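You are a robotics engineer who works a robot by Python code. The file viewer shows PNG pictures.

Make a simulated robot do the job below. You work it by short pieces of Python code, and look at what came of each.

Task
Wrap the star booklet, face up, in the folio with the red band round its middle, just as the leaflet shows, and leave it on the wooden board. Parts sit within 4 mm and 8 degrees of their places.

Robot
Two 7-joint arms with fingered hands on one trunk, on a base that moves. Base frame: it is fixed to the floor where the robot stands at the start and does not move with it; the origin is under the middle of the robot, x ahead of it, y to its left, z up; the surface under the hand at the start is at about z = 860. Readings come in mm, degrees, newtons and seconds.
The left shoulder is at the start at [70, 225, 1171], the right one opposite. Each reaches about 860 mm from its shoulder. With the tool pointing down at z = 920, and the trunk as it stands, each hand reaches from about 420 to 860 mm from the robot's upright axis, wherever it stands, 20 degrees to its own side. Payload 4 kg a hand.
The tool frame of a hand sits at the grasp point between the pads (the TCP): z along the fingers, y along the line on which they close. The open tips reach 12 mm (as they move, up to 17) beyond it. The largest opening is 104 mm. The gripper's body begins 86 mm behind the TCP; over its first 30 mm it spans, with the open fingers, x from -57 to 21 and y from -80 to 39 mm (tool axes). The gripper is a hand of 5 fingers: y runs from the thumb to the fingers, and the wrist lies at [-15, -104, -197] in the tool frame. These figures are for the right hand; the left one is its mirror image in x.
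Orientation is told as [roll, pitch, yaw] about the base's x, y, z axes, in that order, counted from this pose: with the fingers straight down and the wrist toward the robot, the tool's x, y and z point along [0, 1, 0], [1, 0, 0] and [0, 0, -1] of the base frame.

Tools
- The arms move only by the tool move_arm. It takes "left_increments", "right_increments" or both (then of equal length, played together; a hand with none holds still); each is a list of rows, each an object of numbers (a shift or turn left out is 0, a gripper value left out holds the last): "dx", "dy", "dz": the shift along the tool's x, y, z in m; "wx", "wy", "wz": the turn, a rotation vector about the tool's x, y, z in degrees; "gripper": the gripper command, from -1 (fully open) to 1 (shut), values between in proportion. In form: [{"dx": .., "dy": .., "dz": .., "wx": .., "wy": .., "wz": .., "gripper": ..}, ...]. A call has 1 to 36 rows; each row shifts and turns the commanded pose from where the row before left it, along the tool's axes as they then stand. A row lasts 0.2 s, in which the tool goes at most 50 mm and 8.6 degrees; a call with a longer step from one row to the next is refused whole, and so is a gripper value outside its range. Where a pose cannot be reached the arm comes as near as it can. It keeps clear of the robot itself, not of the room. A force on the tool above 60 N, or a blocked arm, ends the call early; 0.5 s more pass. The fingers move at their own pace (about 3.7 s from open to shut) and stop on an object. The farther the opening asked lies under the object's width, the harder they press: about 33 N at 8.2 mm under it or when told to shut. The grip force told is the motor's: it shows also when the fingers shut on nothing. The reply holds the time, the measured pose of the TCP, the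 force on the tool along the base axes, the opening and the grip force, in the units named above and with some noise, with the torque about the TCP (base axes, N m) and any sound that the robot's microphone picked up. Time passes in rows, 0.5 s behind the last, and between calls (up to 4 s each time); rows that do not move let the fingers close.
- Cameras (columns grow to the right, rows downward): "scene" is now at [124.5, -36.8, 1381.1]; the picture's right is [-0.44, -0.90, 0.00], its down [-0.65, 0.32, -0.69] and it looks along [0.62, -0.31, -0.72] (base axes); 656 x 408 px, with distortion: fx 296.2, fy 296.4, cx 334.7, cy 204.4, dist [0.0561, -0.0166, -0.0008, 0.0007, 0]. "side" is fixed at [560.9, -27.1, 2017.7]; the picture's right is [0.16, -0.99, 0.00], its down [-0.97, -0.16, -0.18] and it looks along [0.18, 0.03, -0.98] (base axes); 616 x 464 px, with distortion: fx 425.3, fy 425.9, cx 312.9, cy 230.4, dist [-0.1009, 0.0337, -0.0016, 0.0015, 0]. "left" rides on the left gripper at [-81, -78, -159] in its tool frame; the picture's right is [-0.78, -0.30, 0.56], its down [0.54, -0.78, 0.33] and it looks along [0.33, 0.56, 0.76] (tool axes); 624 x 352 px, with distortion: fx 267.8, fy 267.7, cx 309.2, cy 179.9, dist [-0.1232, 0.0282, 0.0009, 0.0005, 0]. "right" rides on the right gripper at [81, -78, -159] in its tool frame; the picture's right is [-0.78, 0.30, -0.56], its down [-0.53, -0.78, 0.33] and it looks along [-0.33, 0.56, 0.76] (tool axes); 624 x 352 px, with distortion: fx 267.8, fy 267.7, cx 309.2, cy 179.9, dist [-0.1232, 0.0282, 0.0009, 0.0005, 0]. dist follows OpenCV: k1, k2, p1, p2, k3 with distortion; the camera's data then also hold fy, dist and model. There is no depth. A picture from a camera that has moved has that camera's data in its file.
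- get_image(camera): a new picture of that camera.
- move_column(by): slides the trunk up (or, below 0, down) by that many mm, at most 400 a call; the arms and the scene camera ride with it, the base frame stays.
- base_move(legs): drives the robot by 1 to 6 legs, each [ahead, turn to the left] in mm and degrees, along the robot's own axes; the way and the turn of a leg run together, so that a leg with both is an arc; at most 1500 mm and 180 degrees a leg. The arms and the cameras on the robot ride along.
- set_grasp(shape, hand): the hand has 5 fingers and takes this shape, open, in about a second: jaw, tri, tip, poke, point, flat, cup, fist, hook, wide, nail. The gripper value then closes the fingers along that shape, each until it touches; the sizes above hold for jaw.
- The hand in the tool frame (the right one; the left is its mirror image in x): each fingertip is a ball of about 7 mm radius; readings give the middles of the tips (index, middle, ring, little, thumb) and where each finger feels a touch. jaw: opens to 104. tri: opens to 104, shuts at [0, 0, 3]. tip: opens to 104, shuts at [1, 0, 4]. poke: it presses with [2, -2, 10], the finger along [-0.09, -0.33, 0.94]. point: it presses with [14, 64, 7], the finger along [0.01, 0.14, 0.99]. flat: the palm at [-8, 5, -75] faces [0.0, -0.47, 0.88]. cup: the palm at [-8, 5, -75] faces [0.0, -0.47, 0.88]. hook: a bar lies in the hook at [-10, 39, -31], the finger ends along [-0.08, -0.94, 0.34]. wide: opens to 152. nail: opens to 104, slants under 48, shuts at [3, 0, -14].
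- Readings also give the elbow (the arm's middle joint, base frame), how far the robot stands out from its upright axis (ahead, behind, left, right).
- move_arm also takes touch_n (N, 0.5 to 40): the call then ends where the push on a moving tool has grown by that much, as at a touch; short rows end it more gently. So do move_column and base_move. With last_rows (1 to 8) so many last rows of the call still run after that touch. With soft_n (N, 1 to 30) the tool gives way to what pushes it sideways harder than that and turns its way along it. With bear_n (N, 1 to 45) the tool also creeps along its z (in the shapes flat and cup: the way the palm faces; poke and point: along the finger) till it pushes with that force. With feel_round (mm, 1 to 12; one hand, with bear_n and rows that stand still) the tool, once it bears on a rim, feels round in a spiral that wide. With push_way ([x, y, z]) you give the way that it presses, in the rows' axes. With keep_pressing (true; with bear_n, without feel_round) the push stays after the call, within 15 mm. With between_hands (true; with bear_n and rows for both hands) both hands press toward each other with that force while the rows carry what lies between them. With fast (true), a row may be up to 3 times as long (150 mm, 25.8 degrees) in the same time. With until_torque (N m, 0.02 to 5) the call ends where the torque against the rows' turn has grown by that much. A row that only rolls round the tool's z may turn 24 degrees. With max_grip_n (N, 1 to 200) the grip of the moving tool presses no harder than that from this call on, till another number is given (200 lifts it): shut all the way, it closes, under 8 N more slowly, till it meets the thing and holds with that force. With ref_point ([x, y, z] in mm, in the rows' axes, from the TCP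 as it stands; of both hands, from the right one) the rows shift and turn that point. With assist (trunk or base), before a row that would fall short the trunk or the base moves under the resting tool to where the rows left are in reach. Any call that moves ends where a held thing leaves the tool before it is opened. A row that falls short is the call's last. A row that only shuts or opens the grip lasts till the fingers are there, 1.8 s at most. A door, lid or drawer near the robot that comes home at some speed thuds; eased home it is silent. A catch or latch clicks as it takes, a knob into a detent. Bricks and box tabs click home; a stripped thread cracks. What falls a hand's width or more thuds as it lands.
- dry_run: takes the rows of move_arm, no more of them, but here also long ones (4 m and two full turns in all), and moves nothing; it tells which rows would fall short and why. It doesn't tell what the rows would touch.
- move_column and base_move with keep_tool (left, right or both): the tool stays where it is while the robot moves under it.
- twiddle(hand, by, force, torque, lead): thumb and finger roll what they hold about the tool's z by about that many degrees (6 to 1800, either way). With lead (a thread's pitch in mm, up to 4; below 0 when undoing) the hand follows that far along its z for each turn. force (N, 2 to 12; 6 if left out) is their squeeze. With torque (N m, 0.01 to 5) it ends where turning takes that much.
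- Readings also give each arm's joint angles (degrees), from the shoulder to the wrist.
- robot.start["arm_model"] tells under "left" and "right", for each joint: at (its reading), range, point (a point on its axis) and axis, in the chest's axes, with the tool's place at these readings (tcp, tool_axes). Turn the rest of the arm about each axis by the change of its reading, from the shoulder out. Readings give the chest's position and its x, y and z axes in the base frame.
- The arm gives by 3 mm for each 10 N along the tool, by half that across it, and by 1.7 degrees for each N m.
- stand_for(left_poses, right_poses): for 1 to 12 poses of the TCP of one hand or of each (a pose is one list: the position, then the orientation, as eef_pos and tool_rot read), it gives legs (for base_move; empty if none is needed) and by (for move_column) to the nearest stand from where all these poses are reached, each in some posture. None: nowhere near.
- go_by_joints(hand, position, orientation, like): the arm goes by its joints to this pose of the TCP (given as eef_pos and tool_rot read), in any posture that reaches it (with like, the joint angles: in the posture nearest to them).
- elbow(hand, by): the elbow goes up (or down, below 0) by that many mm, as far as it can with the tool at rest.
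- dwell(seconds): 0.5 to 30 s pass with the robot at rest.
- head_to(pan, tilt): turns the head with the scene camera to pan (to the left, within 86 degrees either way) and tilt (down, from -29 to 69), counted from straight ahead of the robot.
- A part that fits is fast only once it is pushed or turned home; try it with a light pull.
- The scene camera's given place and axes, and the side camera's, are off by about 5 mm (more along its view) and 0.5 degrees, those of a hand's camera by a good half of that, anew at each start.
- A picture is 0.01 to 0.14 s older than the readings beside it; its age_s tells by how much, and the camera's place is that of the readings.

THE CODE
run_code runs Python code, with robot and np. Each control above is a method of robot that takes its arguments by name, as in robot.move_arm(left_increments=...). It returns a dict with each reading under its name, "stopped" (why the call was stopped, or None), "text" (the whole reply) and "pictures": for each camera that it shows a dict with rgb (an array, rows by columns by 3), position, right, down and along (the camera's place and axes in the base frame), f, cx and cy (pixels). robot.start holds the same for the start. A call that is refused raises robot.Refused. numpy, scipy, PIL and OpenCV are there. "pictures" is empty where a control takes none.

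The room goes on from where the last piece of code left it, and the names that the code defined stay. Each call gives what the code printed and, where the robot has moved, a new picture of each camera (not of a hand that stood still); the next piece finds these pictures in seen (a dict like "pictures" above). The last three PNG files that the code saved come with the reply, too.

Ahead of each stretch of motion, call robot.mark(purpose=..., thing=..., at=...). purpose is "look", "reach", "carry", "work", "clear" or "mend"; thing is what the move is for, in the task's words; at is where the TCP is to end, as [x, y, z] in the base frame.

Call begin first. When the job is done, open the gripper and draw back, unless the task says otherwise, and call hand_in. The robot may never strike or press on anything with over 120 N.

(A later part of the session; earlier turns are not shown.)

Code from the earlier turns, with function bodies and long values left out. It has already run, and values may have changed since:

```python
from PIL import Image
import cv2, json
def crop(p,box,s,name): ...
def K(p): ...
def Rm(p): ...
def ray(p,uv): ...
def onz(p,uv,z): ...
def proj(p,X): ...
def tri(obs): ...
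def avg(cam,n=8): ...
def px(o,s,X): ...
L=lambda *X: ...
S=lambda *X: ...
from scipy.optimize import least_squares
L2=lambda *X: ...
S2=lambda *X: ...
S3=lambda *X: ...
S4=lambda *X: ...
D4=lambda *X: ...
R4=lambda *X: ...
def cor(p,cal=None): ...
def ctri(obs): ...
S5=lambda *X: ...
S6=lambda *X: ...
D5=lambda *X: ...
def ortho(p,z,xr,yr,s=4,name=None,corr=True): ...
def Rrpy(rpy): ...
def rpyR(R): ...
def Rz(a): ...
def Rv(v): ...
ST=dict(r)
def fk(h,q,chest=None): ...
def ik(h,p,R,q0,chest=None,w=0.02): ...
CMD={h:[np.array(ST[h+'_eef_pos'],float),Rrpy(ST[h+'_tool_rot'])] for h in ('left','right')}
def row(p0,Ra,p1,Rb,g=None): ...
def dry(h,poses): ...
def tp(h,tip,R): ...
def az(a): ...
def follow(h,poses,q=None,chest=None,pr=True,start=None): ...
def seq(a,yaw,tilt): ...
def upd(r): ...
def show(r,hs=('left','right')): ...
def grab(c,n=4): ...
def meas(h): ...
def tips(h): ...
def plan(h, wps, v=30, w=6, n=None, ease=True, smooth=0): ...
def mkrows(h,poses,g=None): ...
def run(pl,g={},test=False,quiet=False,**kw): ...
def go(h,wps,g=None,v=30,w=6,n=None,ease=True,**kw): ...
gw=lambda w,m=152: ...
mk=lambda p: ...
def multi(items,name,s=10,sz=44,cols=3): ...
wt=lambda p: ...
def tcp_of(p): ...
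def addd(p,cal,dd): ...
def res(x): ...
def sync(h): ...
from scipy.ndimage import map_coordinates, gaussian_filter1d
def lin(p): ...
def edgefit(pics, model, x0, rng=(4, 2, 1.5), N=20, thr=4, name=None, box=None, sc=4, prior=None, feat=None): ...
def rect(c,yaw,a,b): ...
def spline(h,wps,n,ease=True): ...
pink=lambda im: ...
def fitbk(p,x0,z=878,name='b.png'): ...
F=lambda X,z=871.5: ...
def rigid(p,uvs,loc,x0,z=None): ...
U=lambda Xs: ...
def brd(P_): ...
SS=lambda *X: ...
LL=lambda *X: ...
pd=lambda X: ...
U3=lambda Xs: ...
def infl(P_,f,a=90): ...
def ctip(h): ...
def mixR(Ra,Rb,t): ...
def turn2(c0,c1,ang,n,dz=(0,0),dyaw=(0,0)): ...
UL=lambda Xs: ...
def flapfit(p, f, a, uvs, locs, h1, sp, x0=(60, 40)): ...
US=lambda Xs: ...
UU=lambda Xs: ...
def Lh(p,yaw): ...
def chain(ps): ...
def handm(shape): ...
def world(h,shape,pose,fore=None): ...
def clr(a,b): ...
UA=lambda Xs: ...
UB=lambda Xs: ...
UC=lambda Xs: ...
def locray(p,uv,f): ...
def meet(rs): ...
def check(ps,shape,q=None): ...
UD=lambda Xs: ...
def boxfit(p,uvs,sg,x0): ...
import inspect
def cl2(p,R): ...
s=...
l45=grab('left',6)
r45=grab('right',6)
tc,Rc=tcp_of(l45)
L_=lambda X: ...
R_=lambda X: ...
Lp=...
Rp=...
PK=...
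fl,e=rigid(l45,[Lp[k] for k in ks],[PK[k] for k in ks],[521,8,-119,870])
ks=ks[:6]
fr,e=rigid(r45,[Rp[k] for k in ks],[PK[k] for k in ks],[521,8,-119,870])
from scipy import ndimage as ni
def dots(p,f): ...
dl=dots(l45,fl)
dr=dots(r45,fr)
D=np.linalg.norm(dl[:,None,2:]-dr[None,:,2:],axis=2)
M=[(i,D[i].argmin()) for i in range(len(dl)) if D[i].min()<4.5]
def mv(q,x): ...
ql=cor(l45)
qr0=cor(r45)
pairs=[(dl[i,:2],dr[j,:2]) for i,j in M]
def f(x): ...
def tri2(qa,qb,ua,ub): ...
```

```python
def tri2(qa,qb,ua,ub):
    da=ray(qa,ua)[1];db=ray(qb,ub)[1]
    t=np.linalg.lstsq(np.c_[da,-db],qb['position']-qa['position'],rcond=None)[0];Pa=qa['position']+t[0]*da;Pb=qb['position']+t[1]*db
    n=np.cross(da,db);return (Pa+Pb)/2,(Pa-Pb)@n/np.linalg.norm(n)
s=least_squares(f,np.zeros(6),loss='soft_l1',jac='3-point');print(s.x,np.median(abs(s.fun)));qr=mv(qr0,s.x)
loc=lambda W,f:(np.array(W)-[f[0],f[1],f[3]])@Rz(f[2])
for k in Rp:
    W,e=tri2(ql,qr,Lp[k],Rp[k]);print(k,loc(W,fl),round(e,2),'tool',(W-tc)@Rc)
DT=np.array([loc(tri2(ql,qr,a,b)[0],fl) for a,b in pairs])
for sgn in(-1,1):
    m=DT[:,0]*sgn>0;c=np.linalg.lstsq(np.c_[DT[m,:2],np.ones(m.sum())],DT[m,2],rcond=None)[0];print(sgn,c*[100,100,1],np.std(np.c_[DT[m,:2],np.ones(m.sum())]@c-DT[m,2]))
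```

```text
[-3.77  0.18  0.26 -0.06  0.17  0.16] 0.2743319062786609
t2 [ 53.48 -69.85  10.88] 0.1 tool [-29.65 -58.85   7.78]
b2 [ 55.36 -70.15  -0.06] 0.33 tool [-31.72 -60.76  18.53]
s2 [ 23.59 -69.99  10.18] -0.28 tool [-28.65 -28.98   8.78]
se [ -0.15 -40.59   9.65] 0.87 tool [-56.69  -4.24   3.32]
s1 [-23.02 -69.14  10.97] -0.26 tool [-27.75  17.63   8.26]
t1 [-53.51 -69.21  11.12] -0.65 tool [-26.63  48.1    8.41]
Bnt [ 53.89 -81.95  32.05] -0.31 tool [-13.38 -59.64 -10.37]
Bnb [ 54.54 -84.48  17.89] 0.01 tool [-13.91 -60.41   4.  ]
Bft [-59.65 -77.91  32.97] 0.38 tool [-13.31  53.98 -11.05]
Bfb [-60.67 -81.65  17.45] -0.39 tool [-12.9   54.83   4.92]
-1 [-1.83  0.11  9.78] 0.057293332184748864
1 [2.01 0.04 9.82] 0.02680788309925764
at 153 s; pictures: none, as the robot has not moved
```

```python
def efit(views,model,x0,prior,rng=(2.5,1.5,1.2),thr=1.5,name=None):
    # views: list of (pic, cam); model(x,i)-> list of (A,B,n)
    x=np.array(x0,float)
    def P3(x,i):
        o=[];t=[]
        for a,b,n in model(x,i):
            for u in np.linspace(0,1,n): o.append(a+(b-a)*u);t.append((b-a)/np.linalg.norm(b-a))
        return np.array(o),np.array(t)
    for R_n in rng:
        obs=[]
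        for i,(p,q) in enumerate(views):
            X,Tn=P3(x,i);uv=proj(q,X);tg=proj(q,X+Tn*.5)-uv;tg/=np.linalg.norm(tg,axis=1,keepdims=True);nn=np.c_[-tg[:,1],tg[:,0]]
            ds=np.arange(-R_n-1,R_n+1.01,.0625);S_=uv[:,None]+nn[:,None]*ds[None,:,None];im=lin(p)
            v=np.stack([map_coordinates(im[...,c],[S_[...,1],S_[...,0]],order=3,mode='nearest') for c in range(3)],-1)
            g=np.linalg.norm(gaussian_filter1d(v,6,axis=1,order=1,mode='nearest'),axis=2)*16;g[:,:16]=0;g[:,-16:]=0;j=g.argmax(1)
            obs.append((uv+nn*ds[j][:,None],nn,(g.max(1)>thr)&(j>16)&(j<len(ds)-17)&(uv[:,1]>2)&(uv[:,1]<349)))
        def f(x): return np.concatenate([(((proj(q,P3(x,i)[0])-o)*nn).sum(1))[ok] for i,((p,q),(o,nn,ok)) in enumerate(zip(views,obs))]+[.2*(x-np.array(x0))/prior])
        s=least_squares(lambda d:f(x+d),np.zeros(len(x)),loss='cauchy',f_scale=.3,jac='3-point');x=x+s.x
    if name:
        ims=[]
        for i,(p,q) in enumerate(views):
            uv=proj(q,P3(x,i)[0]);H,W=p['rgb'].shape[:2]
            b=(max(0,int(uv[:,0].min())-12),max(0,int(uv[:,1].min())-12),min(W,int(uv[:,0].max())+12),min(H,int(uv[:,1].max())+12)))
            k=min(1000/(b[3]-b[1]),800/(b[2]-b[0]));im=np.array(Image.fromarray(p['rgb']).crop(b).resize((int(round((b[2]-b[0])*k)),int(round((b[3]-b[1])*k))),Image.BICUBIC));im=(255*(im/255.)**0.6).astype(np.uint8)
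            for m,ok in zip(uv,obs[i][2]): cv2.circle(im,(int((m[0]+.5-b[0])*k),int((m[1]+.5-b[1])*k)),1,(0,255,255) if ok else (255,255,0),-1)
            ims.append(np.pad(im,((0,1001-im.shape[0]),(0,0),(0,0))))
        Image.fromarray(np.hstack(ims)).save(name)
    return x,round(float(np.median(abs(s.fun))),2),len(s.fun)
# band frame: origin at mouth centre, axes ~ tool axes (x into the band, y to far end, z down)
def bandW(x,tc,Rc): return tc+Rc@x[:3],Rc@Rv(x[3:6])
def bmodel(x,i):
    o,R=bandW(x,tc,Rc);L,H,t,W=x[6]/2,x[7]/2,x[8],x[9];P_=lambda *a:o+R@np.array(a,float)
    e=[(P_(0,-L+3,H),P_(0,L-3,H),25),(P_(0,-L+6,-H+t),P_(0,L-8,-H+t),25),(P_(0,-L+t,-H+4),P_(0,-L+t,H-5),6),(P_(0,L,1.5),P_(0,L,H-1.5),6)]
    if i==0:e+=[(P_(1.5,-L,H),P_(7,-L,H),8),(P_(W,L-3,-H),P_(W,L-32,-H),10),(P_(W,-L+1,-H),P_(W,-L+3.5,-H),4),(P_(W-.8,-L,-H),P_(W-2.2,-L,-H),3)]
    else:e+=[(P_(1.5,-L,H),P_(11,-L,H),8),(P_(W,L-5,-H),P_(W,L-25,-H),8)]
    return e
xb,e,n=efit([(l45,ql),(r45,qr)],bmodel,[-13.4,-2.8,-3.1,0,0,0,115,15.2,1.2,40],np.array([3,3,3,3,3,3,3,2,1,2.]),name='a.png');print(xb,e,n)
def sealc(p,box):
    im=p['rgb'].astype(float);m=np.zeros(im.shape[:2],bool);m[box[1]:box[3],box[0]:box[2]]=True
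    y=m&(im[...,2]<im[...,1]*.5)&(im[...,1]>im[...,0]*.55);lb,n=ni.label(y);i=np.argmax(ni.sum(y,lb,range(1,n+1)))+1;v,u=np.nonzero(lb==i);return np.array([u.mean(),v.mean()])
W,e=tri2(ql,qr,sealc(l45,(280,215,315,255)),sealc(r45,(228,8,256,38)));print('seal tool',(W-tc)@Rc,e)
def pmodel(x,i):
    R=Rz(x[2]);P_=lambda *a:np.array([x[0],x[1],x[3]])+R@np.array(a,float);wt,wb,h,Ln=x[4:8]
    e=[(P_(-wt,-Ln+3,11),P_(-wt,20,11),20),(P_(wt,-Ln+6,11),P_(wt,20,11),20),(P_(wb,-Ln+3,11-h),P_(wb,-25,11-h),20),(P_(-50,-Ln,10.9),P_(-27,-Ln,10.4),10),(P_(50,-Ln,10.9),P_(27,-Ln,10.4),10),(P_(wt+.2*(wb-wt),-Ln,11-.2*h),P_(wt+.8*(wb-wt),-Ln,11-.8*h),6)]
    if i==0:e+=[(P_(-50,Ln,10.9),P_(-27,Ln,10.4),10)]
    return e
xp,e,n=efit([(l45,ql),(r45,qr)],pmodel,[*fl,53.5,55,11.5,70],np.array([3,3,3,3,2,2,2,2.]),name='b.png');print(xp,e,n)
```

```text
Traceback (most recent call last):
  File "code97", line 23
    b=(max(0,int(uv[:,0].min())-12),max(0,int(uv[:,1].min())-12),min(W,int(uv[:,0].max())+12),min(H,int(uv[:,1].max())+12)))
                                                                                                                           ^
SyntaxError: unmatched ')'
at 153 s; pictures: none, as the robot has not moved
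```

```python
def efit(views,model,x0,prior,rng=(2.5,1.5,1.2),thr=1.5,name=None):
    x=np.array(x0,float)
    def P3(x,i):
        o=[];t=[]
        for a,b,n in model(x,i):
            for u in np.linspace(0,1,n): o.append(a+(b-a)*u);t.append((b-a)/np.linalg.norm(b-a))
        return np.array(o),np.array(t)
    for R_n in rng:
        obs=[]
        for i,(p,q) in enumerate(views):
            X,Tn=P3(x,i);uv=proj(q,X);tg=proj(q,X+Tn*.5)-uv;tg/=np.linalg.norm(tg,axis=1,keepdims=True);nn=np.c_[-tg[:,1],tg[:,0]]
            ds=np.arange(-R_n-1,R_n+1.01,.0625);S_=uv[:,None]+nn[:,None]*ds[None,:,None];im=lin(p)
            v=np.stack([map_coordinates(im[...,c],[S_[...,1],S_[...,0]],order=3,mode='nearest') for c in range(3)],-1)
            g=np.linalg.norm(gaussian_filter1d(v,6,axis=1,order=1,mode='nearest'),axis=2)*16;g[:,:16]=0;g[:,-16:]=0;j=g.argmax(1)
            obs.append((uv+nn*ds[j][:,None],nn,(g.max(1)>thr)&(j>16)&(j<len(ds)-17)&(uv[:,1]>2)&(uv[:,1]<349)))
        def f(x): return np.concatenate([(((proj(q,P3(x,i)[0])-o)*nn).sum(1))[ok] for i,((p,q),(o,nn,ok)) in enumerate(zip(views,obs))]+[.2*(x-np.array(x0))/prior])
        s=least_squares(lambda d:f(x+d),np.zeros(len(x)),loss='cauchy',f_scale=.3,jac='3-point');x=x+s.x
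    if name:
        ims=[]
        for i,(p,q) in enumerate(views):
            uv=proj(q,P3(x,i)[0]);H,W=p['rgb'].shape[:2]
            b=(max(0,int(uv[:,0].min())-12),max(0,int(uv[:,1].min())-12),min(W,int(uv[:,0].max())+12),min(H,int(uv[:,1].max())+12))
            k=min(1000/(b[3]-b[1]),800/(b[2]-b[0]));im=np.array(Image.fromarray(p['rgb']).crop(b).resize((int(round((b[2]-b[0])*k)),int(round((b[3]-b[1])*k))),Image.BICUBIC));im=(255*(im/255.)**0.6).astype(np.uint8)
            for m,ok in zip(uv,obs[i][2]): cv2.circle(im,(int((m[0]+.5-b[0])*k),int((m[1]+.5-b[1])*k)),1,(0,255,255) if ok else (255,255,0),-1)
            ims.append(np.pad(im,((0,1001-im.shape[0]),(0,0),(0,0))))
        Image.fromarray(np.hstack(ims)).save(name)
    return x,round(float(np.median(abs(s.fun))),2),len(s.fun)
def bandW(x,tc,Rc): return tc+Rc@x[:3],Rc@Rv(x[3:6])
def bmodel(x,i):
    o,R=bandW(x,tc,Rc);L,H,t,W=x[6]/2,x[7]/2,x[8],x[9];P_=lambda *a:o+R@np.array(a,float)
    e=[(P_(0,-L+3,H),P_(0,L-3,H),25),(P_(0,-L+6,-H+t),P_(0,L-8,-H+t),25),(P_(0,-L+t,-H+4),P_(0,-L+t,H-5),6),(P_(0,L,1.5),P_(0,L,H-1.5),6)]
    if i==0:e+=[(P_(1.5,-L,H),P_(7,-L,H),8),(P_(W,L-3,-H),P_(W,L-32,-H),10),(P_(W,-L+1,-H),P_(W,-L+3.5,-H),4),(P_(W-.8,-L,-H),P_(W-2.2,-L,-H),3)]
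    else:e+=[(P_(1.5,-L,H),P_(11,-L,H),8),(P_(W,L-5,-H),P_(W,L-25,-H),8)]
    return e
xb,e,n=efit([(l45,ql),(r45,qr)],bmodel,[-13.4,-2.8,-3.1,0,0,0,115,15.2,1.2,40],np.array([3,3,3,3,3,3,3,2,1,2.]),thr=.7,name='a.png');print(xb,e,n)
def sealc(p,box):
    im=p['rgb'].astype(float);m=np.zeros(im.shape[:2],bool);m[box[1]:box[3],box[0]:box[2]]=True
    y=m&(im[...,2]<im[...,1]*.5)&(im[...,1]>im[...,0]*.55);lb,n=ni.label(y);i=np.argmax(ni.sum(y,lb,range(1,n+1)))+1;v,u=np.nonzero(lb==i);return np.array([u.mean(),v.mean()])
W,e=tri2(ql,qr,sealc(l45,(280,215,315,255)),sealc(r45,(228,8,256,38)));print('seal tool',(W-tc)@Rc,e)
def pmodel(x,i):
    R=Rz(x[2]);P_=lambda *a:np.array([x[0],x[1],x[3]])+R@np.array(a,float);wt,wb,h,Ln=x[4:8]
    e=[(P_(-wt,-Ln+3,11),P_(-wt,20,11),20),(P_(wt,-Ln+6,11),P_(wt,20,11),20),(P_(wb,-Ln+3,11-h),P_(wb,-25,11-h),20),(P_(-50,-Ln,10.9),P_(-27,-Ln,10.4),10),(P_(50,-Ln,10.9),P_(27,-Ln,10.4),10),(P_(wt+.2*(wb-wt),-Ln,11-.2*h),P_(wt+.8*(wb-wt),-Ln,11-.8*h),6)]
    if i==0:e+=[(P_(-50,Ln,10.9),P_(-27,Ln,10.4),10)]
    return e
xp,e,n=efit([(l45,ql),(r45,qr)],pmodel,[*fl,53.5,55,11.5,70],np.array([3,3,3,3,2,2,2,2.]),name='b.png');print(xp,e,n)
```

```text
[-13.18  -2.3   -2.99   1.04  -0.06  -0.84 116.26  15.44   1.22  39.62] 0.07 174
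seal tool [  6.35  -3.02 -11.55] 0.035923724412279014
[ 518.81    3.29 -119.08  870.52   53.98   55.66   10.9    70.04] 0.08 187
at 153 s; pictures: a.png, b.png
```

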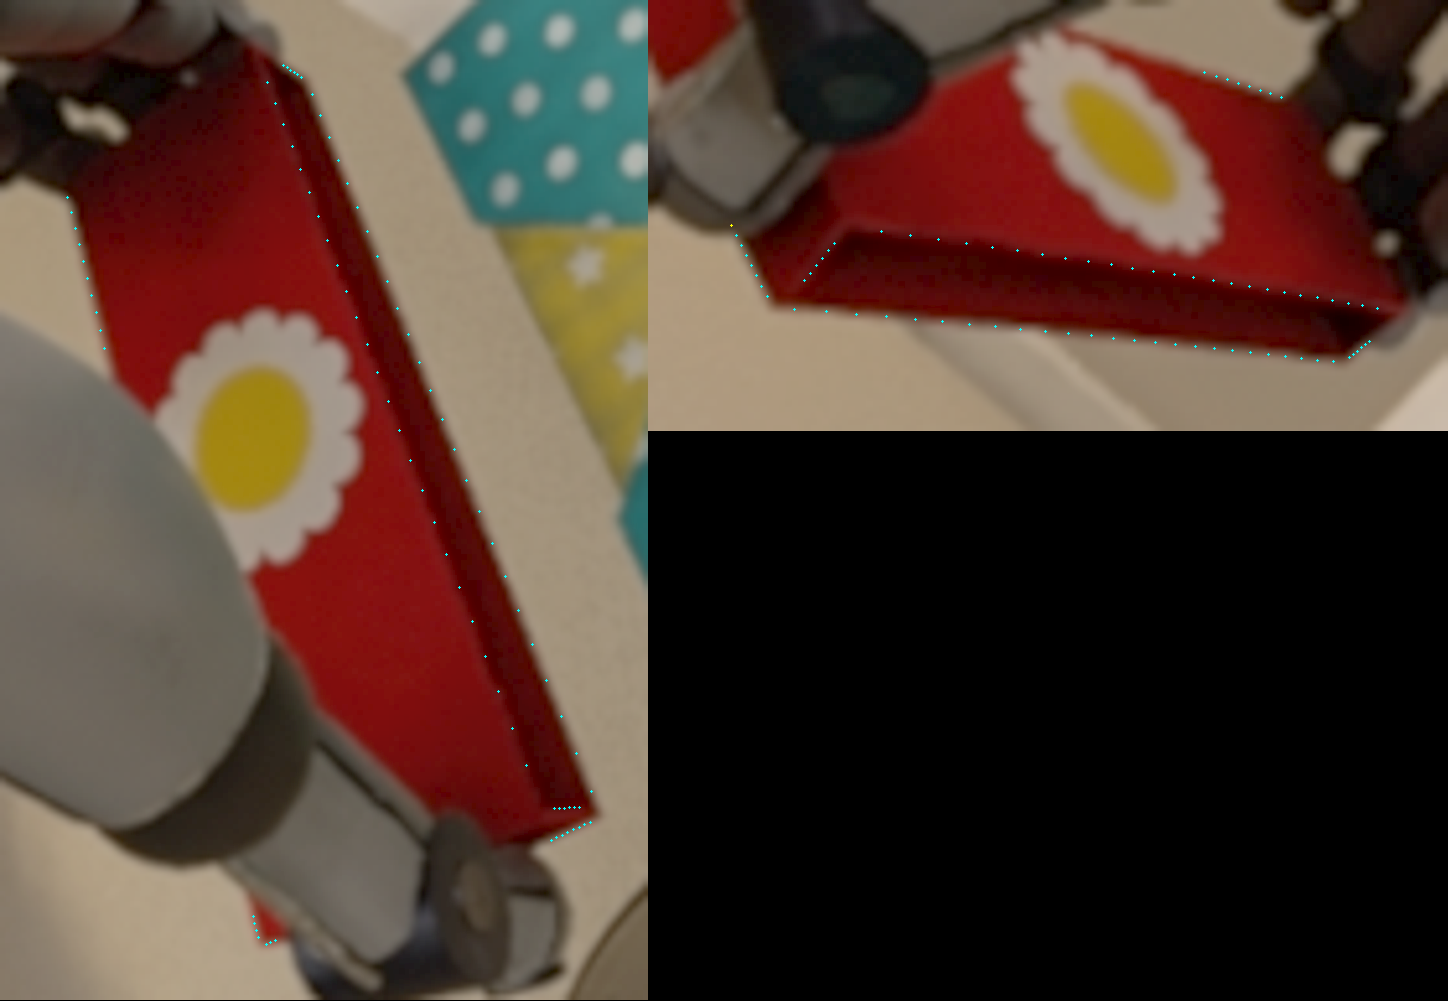

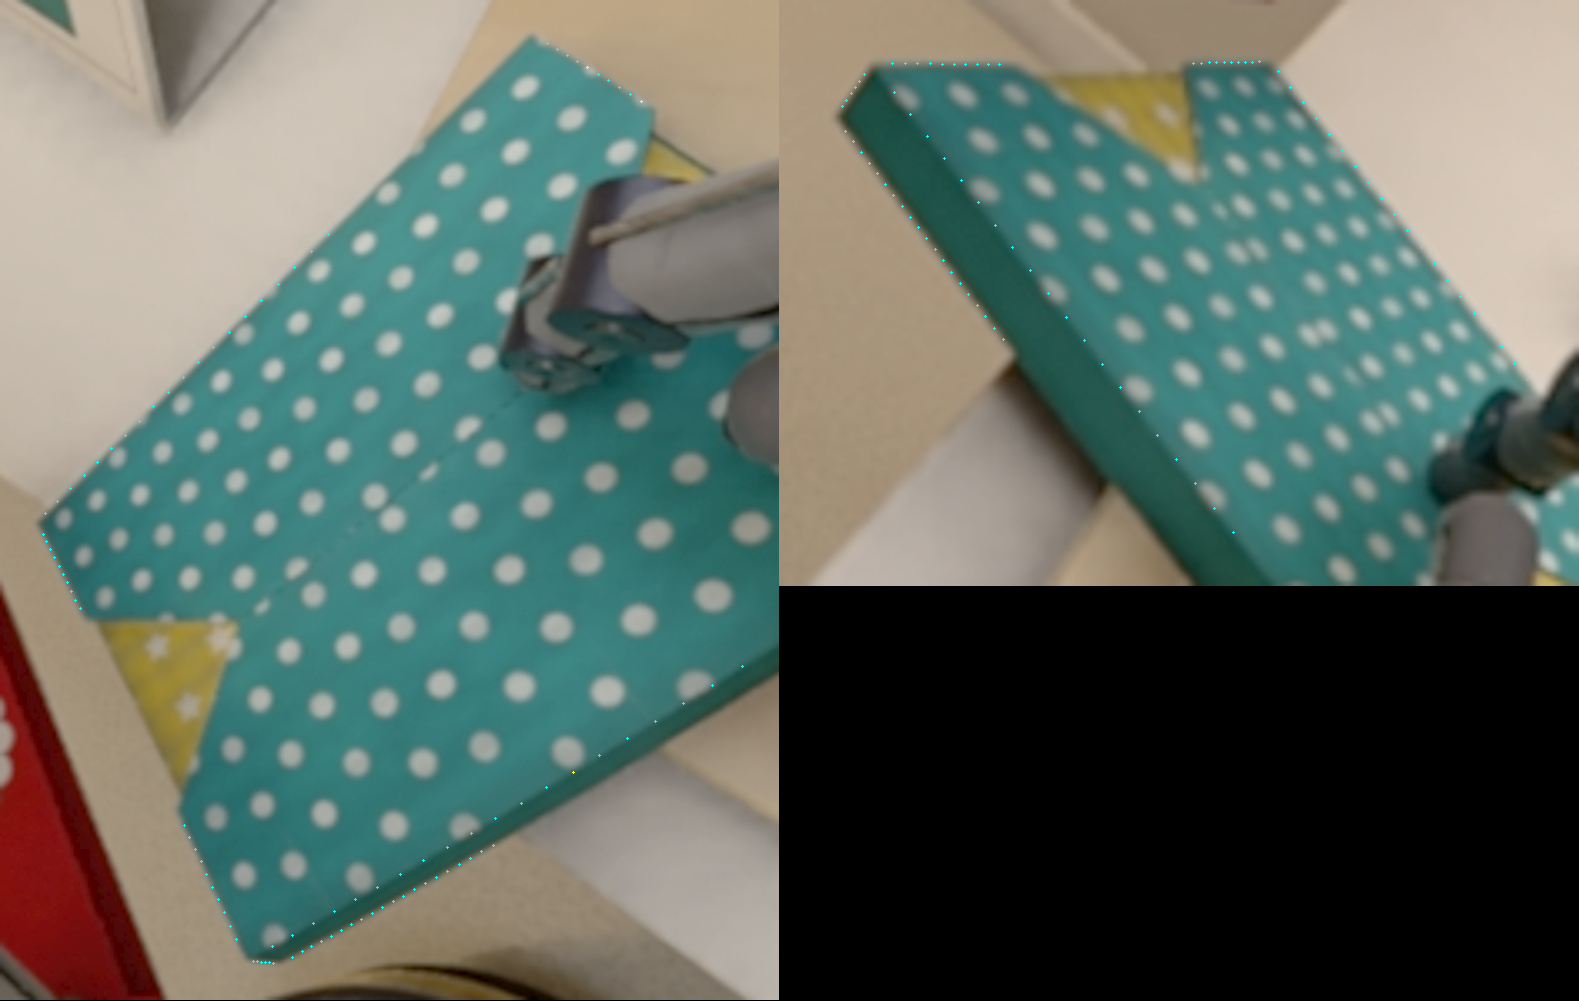

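```python
CMD['left']=[tc.copy(),Rc.copy()]
def BP(lat,s,z,th,xb=xb,xp=xp,dy=0,pit=0):
    Rb=Rrpy([th,pit,xp[2]+180+dy]);R=Rb@Rv(xb[3:6]).T
    lipt=xb[:3]+Rv(xb[3:6])@[0,0,-6.5]
    return np.array([xp[0],xp[1],xp[3]])+Rz(xp[2])@[lat,s,z]-R@lipt,R
ps=spline('left',[BP(.5,-77,16,12),BP(.5,-72,12.3,12)],6)
check(ps+[BP(.5,-69,11.5,12),BP(.5,-66,11.7,0),BP(.5,-50,11.7,0),BP(.5,-38,11.7,0)],64)
if run({'left':ps},test=True):
    r=run({'left':ps})
def measure(name=None,xb0=None,xp0=None):
    global tc,Rc,ql,qr,lp,rp
    lp=grab('left',5);rp=grab('right',5);tc,Rc=tcp_of(lp);ql=cor(lp)
    # packet in the left camera, sizes fixed
    x1,e1,n=efit([(lp,ql)],pmodel,xp if xp0 is None else xp0,np.array([5,5,3,3,.02,.02,.02,.02]),rng=(4,2,1.2))
    x2,e2,n=efit([(rp,QR)],lambda x,i:pmodel(x,1),xp if xp0 is None else xp0,np.array([5,5,3,.3,.02,.02,.02,.02]),rng=(3,2,1.2))
    q=dict(QR);R=Rz(x1[2]-x2[2]);o=lambda x:np.array([x[0],x[1],x[3]])
    q['position']=o(x1)+R@(QR['position']-o(x2))
    for k in('right','down','along'):q[k]=R@QR[k]
    qr=q
    x3,e3,n=efit([(lp,ql),(rp,qr)],bmodel,xb if xb0 is None else xb0,np.array([2,2,2,2,2,2,.02,.02,.02,.02]),thr=.7,name=name)
    ob,Rb=bandW(x3,tc,Rc)
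    print('packet L',x1[:4],e1,'R',x2[:4],e2);print('band',x3[:6],e3,n,'rpy rel',rpyR(Rz(-x1[2]-180)@Rb))
    for nm,v in dict(lip=(0,0,-6.5),nt=(0,-56.9,-6.5),ft=(0,56.9,-6.5),nb=(0,-56.9,6.5),fb=(0,56.9,6.5)).items():print(nm,loc(ob+Rb@v,x1))
    return x1,x3
QR=dict(qr)
x1,x3=measure('a.png')
```

```text
[439.  54. 893.] [12. -0. 59.] leaf 118 right (46, [497.0, -82.0, 1041.0]) 0.0
[439.  53. 889.] [12. -1. 60.] leaf 118 right (41, [498.0, -83.0, 1036.0]) 0.0
[439.  52. 884.] [12. -1. 60.] leaf 117 right (37, [498.0, -85.0, 1031.0]) 0.0
[439.  50. 880.] [12. -1. 60.] leaf 116 right (33, [499.0, -86.0, 1027.0]) 0.0
[442.  48. 878.] [12. -1. 60.] leaf 114 right (30, [501.0, -88.0, 1025.0]) 0.0
[444.  47. 876.] [12. -1. 60.] leaf 112 right (27, [503.0, -89.0, 1023.0]) 0.0
[447.  46. 876.] [12. -1. 60.] leaf 109 right (24, [506.0, -90.0, 1023.0]) 0.0
[451.  44. 873.] [ 0. -1. 60.] leaf 106 right (57, [481.0, -77.0, 1041.0]) 0.0
[465.  36. 873.] [ 0. -1. 60.] leaf 94 right (47, [495.0, -84.0, 1041.0]) 0.0
[475.  30. 873.] [ 0. -1. 60.] leaf 87 right (40, [505.0, -90.0, 1041.0]) 0.0
every row is in reach
stopped: None t 154.6
left_eef_pos: [447.6, 47.5, 876.9]
left_tool_rot: [12.1, -0.9, 60.0]
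left_ft_force: [-0.3, 0.1, -0.1]
left_ft_torque: [0.02, -0.02, -0.03]
left_grip_width: 117.0
left_grip_force: 9.8
left_fingertips: [[-5.9, 62.5, -0.4], [10.7, 62.2, 2.3], [26.6, 61.9, -0.5], [42.9, 57.0, -19.0], [0.4, -64.5, -1.8]]
left_touch: [[-6.1, 56.8, -7.7], [12.0, 56.8, 1.5], [28.6, 57.8, -3.6], -, [0.3, -59.1, -7.4]]
left_joint angles: [94.0, 3.9, -112.2, 95.8, 82.7, -106.3, 147.3]
left joints allow a turn about the tool's z of: [300.0, -60.0]
chest position: [-0.7, -1.9, 1172.6]
left cmd [443.93  47.28 876.33] [12.07 -0.84 59.88]
packet L [ 518.97    3.3  -119.07  871.03] 0.09 R [ 518.05    5.17 -119.02  869.12] 0.08
band [-12.42  -2.33  -2.31   1.74   0.32  -1.23] 0.15 144 rpy rel [12.4   0.61  0.78]
lip [  0.26 -73.14  11.93]
nt [ 57.15 -72.36  12.54]
ft [-56.63 -73.91  11.32]
nb [ 57.33 -75.15  -0.15]
fb [-56.46 -76.7   -1.37]
at 155 s; pictures: scene, right, left, side, a.png
```

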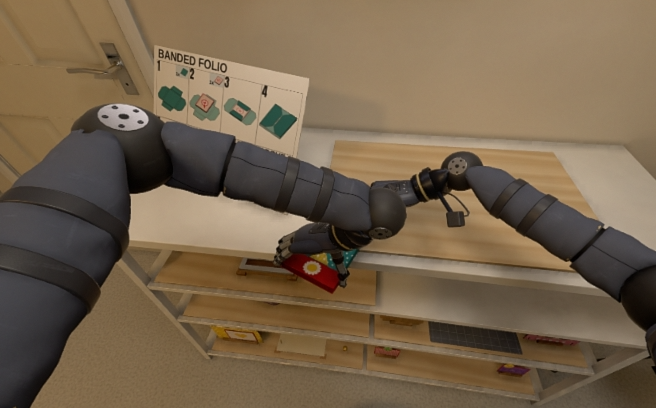

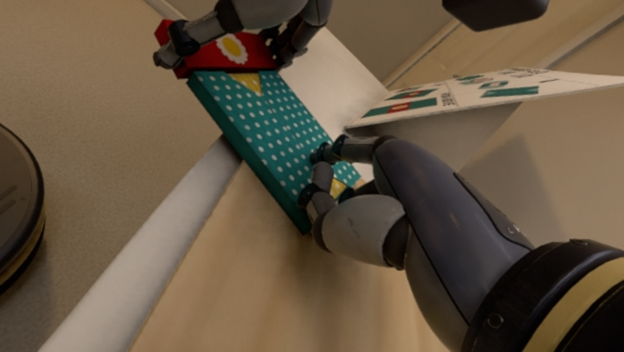

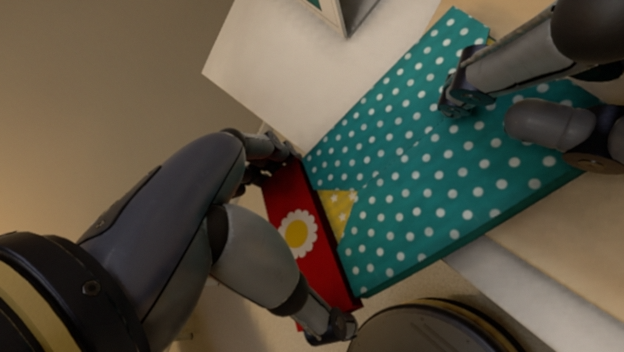

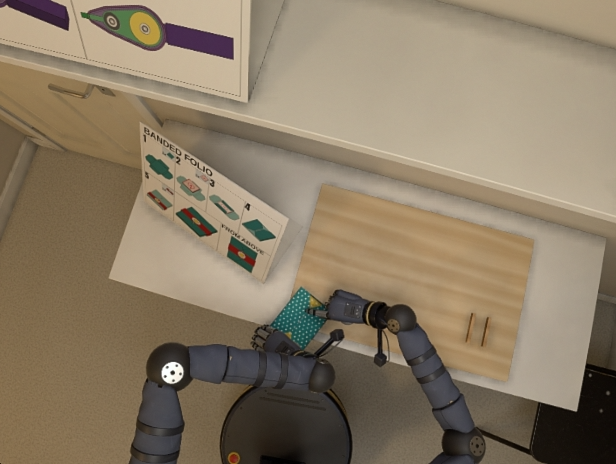

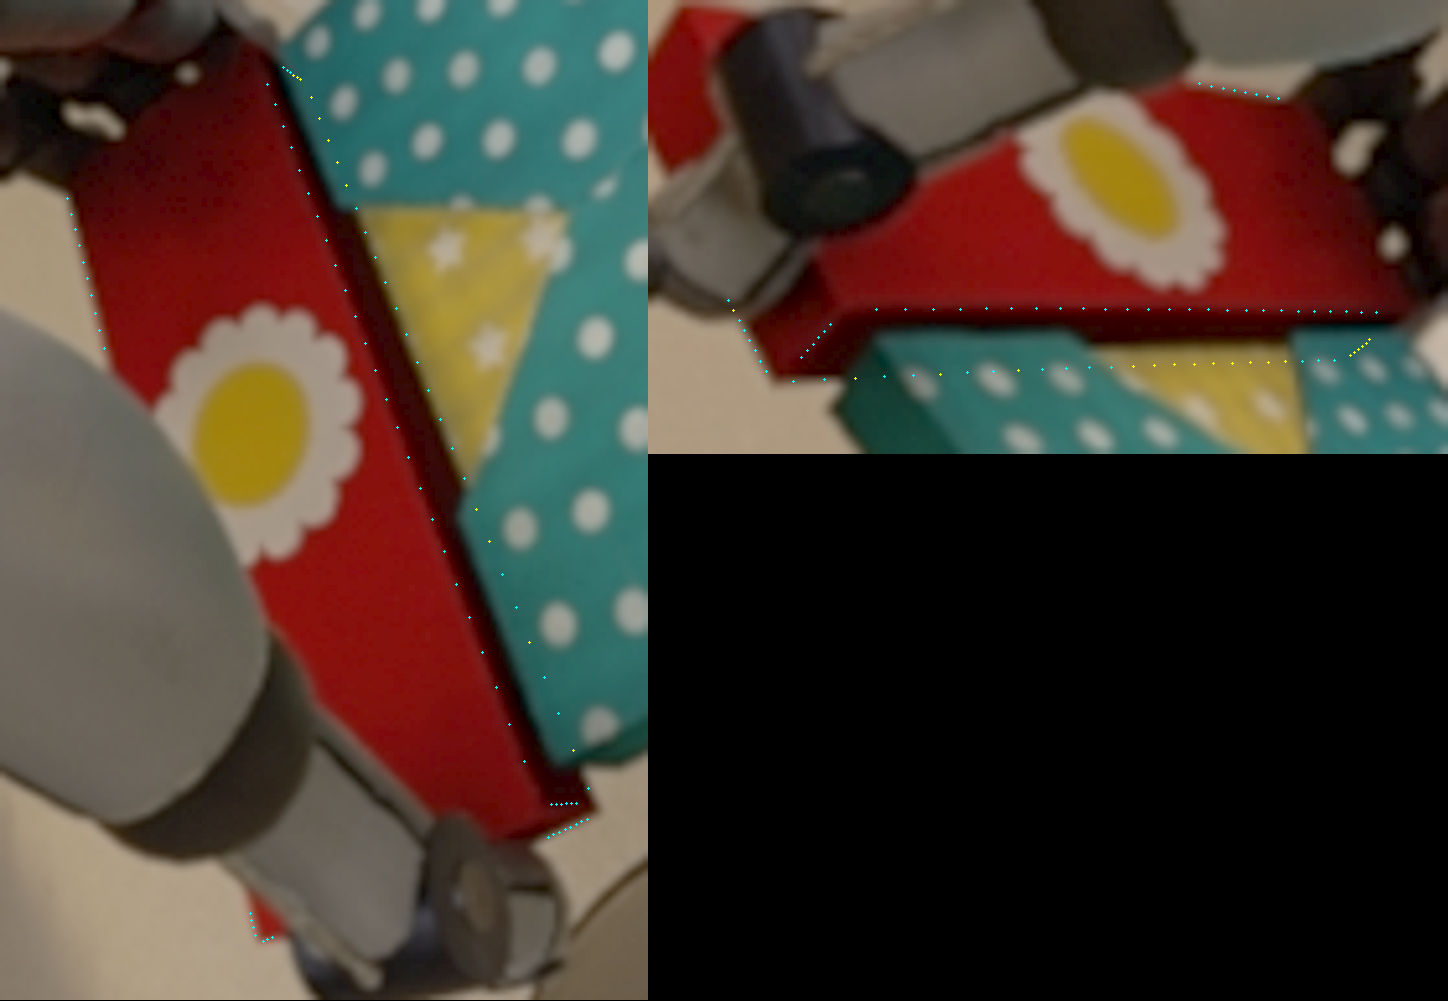

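```python
def bmodel2(x,i):
    o,R=bandW(x,tc,Rc);L,H,t,W=x[6]/2,x[7]/2,x[8],x[9];P_=lambda *a:o+R@np.array(a,float)
    e=[(P_(0,-L+6,-H+t),P_(0,L-8,-H+t),25),(P_(0,-L+t,-H+4),P_(0,-L+t,H-5),6)]
    if i==0:e+=[(P_(0,-L+1.5,H),P_(0,-L+4,H),4),(P_(1.5,-L,H),P_(7,-L,H),8),(P_(W,L-3,-H),P_(W,L-32,-H),10),(P_(W,-L+1,-H),P_(W,-L+3.5,-H),4),(P_(W-.8,-L,-H),P_(W-2.2,-L,-H),3)]
    else:e+=[(P_(0,-L+1.5,H),P_(0,-L+6,H),4),(P_(1.5,-L,H),P_(8,-L,H),8),(P_(W,L-5,-H),P_(W,L-22,-H),8),(P_(W-2,-L,H),P_(W-10,-L,H),6),(P_(W,-L,H-2),P_(W,-L,-H+2),6)]
    return e
def align(lp,rp,x1):
    ql=cor(lp);q0=mv(cor(rp),SX)
    dl=dots(lp,x1);x2=x1-np.r_[SX[:2],SX[5],SX[2],0,0,0,0];dr=dots(rp,x2)
    D=np.linalg.norm(dl[:,None,2:]-dr[None,:,2:],axis=2);pr=[(dl[i,:2],dr[D[i].argmin(),:2]) for i in range(len(dl)) if D[i].min()<4.5]
    def f(x):
        q=mv(q0,x);T=[tri2(ql,q,a,b) for a,b in pr];l=np.array([loc(t[0],x1) for t in T])
        return np.concatenate([[t[1]/.1 for t in T],x[:3]/3,x[3:]/.4,(l[:,2]-(9.97+.019*abs(l[:,0])))/.5])
    s=least_squares(f,np.zeros(6),loss='soft_l1',jac='3-point');print('align',len(pr),s.x,round(np.median(abs(s.fun)),2));return mv(q0,s.x)
SX=np.array([-3.77,0.18,0.26,-0.06,0.17,0.16])
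def measure(name=None,xb0=None,xp0=None,pm=pmodel,bm=bmodel2,new=True):
    global tc,Rc,ql,qr,lp,rp
    if new: lp=grab('left',5);rp=grab('right',5)
    tc,Rc=tcp_of(lp);ql=cor(lp)
    x1,e1,n=efit([(lp,ql)],pm,xp if xp0 is None else xp0,np.array([5,5,3,3,.005,.005,.005,.005]),rng=(3,2,1.2))
    qr=align(lp,rp,x1)
    x3,e3,n=efit([(lp,ql),(rp,qr)],bm,xb if xb0 is None else xb0,np.array([2,2,2,2,2,2,.005,.005,.005,.005]),thr=.7,name=name)
    ob,Rb=bandW(x3,tc,Rc)
    print('packet L',x1[:4],e1);print('band',x3[:6],e3,n,'rpy rel',rpyR(Rz(-x1[2]-180)@Rb))
    for nm,v in dict(lip=(0,0,-6.5),nt=(0,-56.9,-6.5),ft=(0,56.9,-6.5),nb=(0,-56.9,6.5),fb=(0,56.9,6.5)).items():print(nm,loc(ob+Rb@v,x1))
    return x1,x3
x1,x3=measure('a.png',new=False)
print(tc,rpyR(Rc),CMD['left'][0])
print({k:ST[k] for k in ['right_eef_pos','right_tool_rot','right_ft_force','right_touch']})
```

```text
align 65 [ 0.44 -0.25  0.24  0.07 -0.    0.03] 0.11
packet L [ 518.78    3.42 -119.07  871.03] 0.1
band [-13.    -2.44  -3.25   0.61  -0.33  -0.57] 0.11 132 rpy rel [11.76 -0.35 -0.11]
lip [  0.53 -72.22  12.75]
nt [ 57.43 -72.33  12.4 ]
ft [-56.37 -72.11  13.09]
nb [ 57.35 -74.98  -0.33]
fb [-56.45 -74.76   0.37]
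[443.86  47.52 876.99] [12.09 -0.83 60.14] [443.93  47.28 876.33]
{'right_eef_pos': [562.0, -71.5, 867.2], 'right_tool_rot': [-2.2, -16.5, 88.2], 'right_ft_force': [0.5, -1.6, 7.1], 'right_touch': [[13.9, 62.3, 4.8], None, None, None, None]}
at 155 s; pictures: a.png
```

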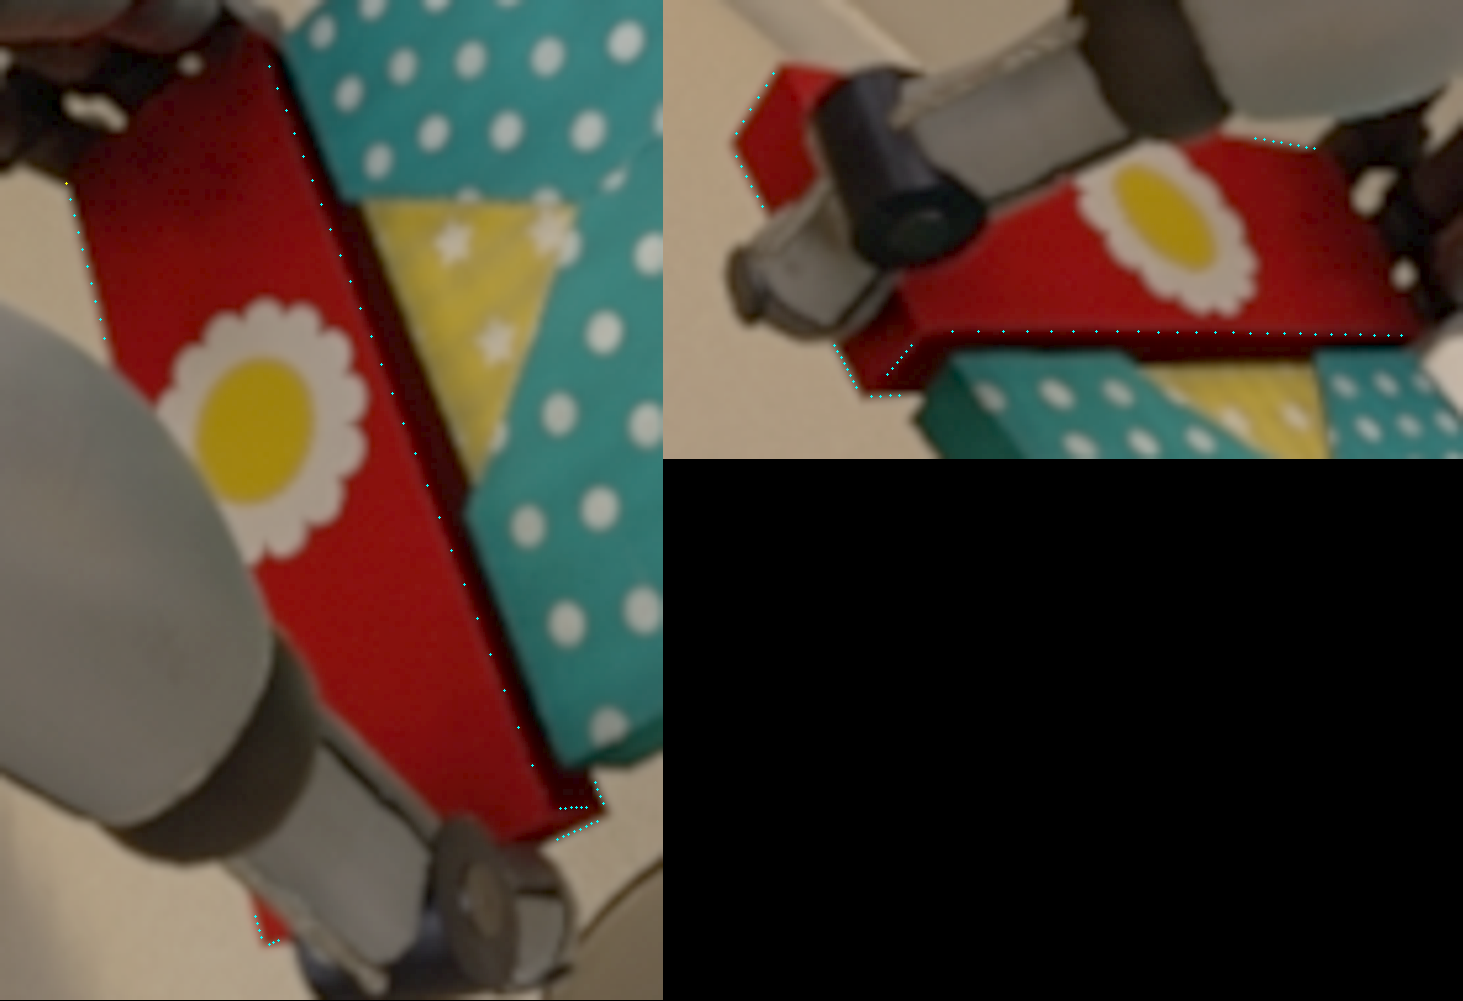

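```python
xb[:6]=(xb[:6]+x3[:6])/2;xp[:4]=x1[:4]
CMD['left']=[tc.copy(),Rc.copy()]
robot.mark(purpose='work',thing='red band onto the folio',at=BP(.5,-42,11.6,0)[0].round().tolist())
ps=[BP(.5,-70.6,12.6,12),BP(.5,-69,12.4,12),BP(.5,-68.7,11.4,12),BP(.5,-68.7,10.9,11),BP(.5,-68.7,10.9,8.5),BP(.5,-68.6,10.9,6),BP(.5,-68.3,11,3.5),BP(.5,-67.6,11.2,1.5),BP(.5,-66.5,11.4,0.3),BP(.5,-65.5,11.5,0)]
r=run({'left':ps},touch_n=4,quiet=True);show(r)
x1,x3=measure('a.png')
crop(rp,(140,20,320,140),7,'b.png')
```

```text
left cmd [451.12  43.41 872.99] [ 0.2  -0.82 60.23]
stopped: None t 157.1
left_eef_pos: [454.2, 43.4, 872.6]
left_tool_rot: [0.4, -1.2, 60.1]
left_ft_force: [0.1, -0.6, 0.2]
left_ft_torque: [-0.03, -0.01, -0.01]
left_grip_width: 117.0
left_grip_force: 9.9
left_fingertips: [[-5.9, 62.5, -0.4], [10.7, 62.2, 2.3], [28.2, 61.8, -0.9], [42.9, 57.0, -19.0], [0.4, -64.5, -1.8]]
left_touch: [[-5.4, 56.4, -7.9], [10.8, 57.7, 1.7], [27.9, 56.4, -3.7], -, [-0.4, -58.3, -8.8]]
left_joint angles: [94.2, 6.3, -112.9, 103.1, 74.6, -102.6, 157.5]
right_eef_pos: [561.7, -71.1, 867.1]
right_tool_rot: [-2.1, -16.4, 88.1]
right_ft_force: [0.0, 1.3, 5.1]
right_ft_torque: [0.32, 0.06, -0.01]
right_grip_width: 96.0
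right_grip_force: 0.1
right_fingertips: [[13.1, 62.1, -0.1], [-10.3, -6.9, -56.2], [-22.8, -9.8, -63.4], [-37.4, -10.3, -66.8], [18.3, 30.1, -27.6]]
right_touch: [[13.7, 60.8, 5.0], -, -, -, -]
right_joint angles: [58.0, 36.1, -64.5, 80.4, 108.8, -57.7, -63.6]
left joints allow a turn about the tool's z of: [120.0, -20.0]
chest position: [-0.7, -1.9, 1172.6]
align 64 [ 1.23  0.51 -0.08  0.06  0.01  0.  ] 0.1
packet L [ 519.68    3.95 -119.19  870.74] 0.08
band [-12.97  -2.42  -2.99   1.06   0.11  -0.88] 0.11 133 rpy rel [ 0.49 -0.02  0.27]
lip [  0.75 -65.16  11.02]
nt [ 57.65 -64.89  11.  ]
ft [-56.15 -65.43  11.04]
nb [ 57.64 -65.01  -2.  ]
fb [-56.16 -65.54  -1.96]
at 157 s; pictures: scene, right, left, side, a.png, b.png
```

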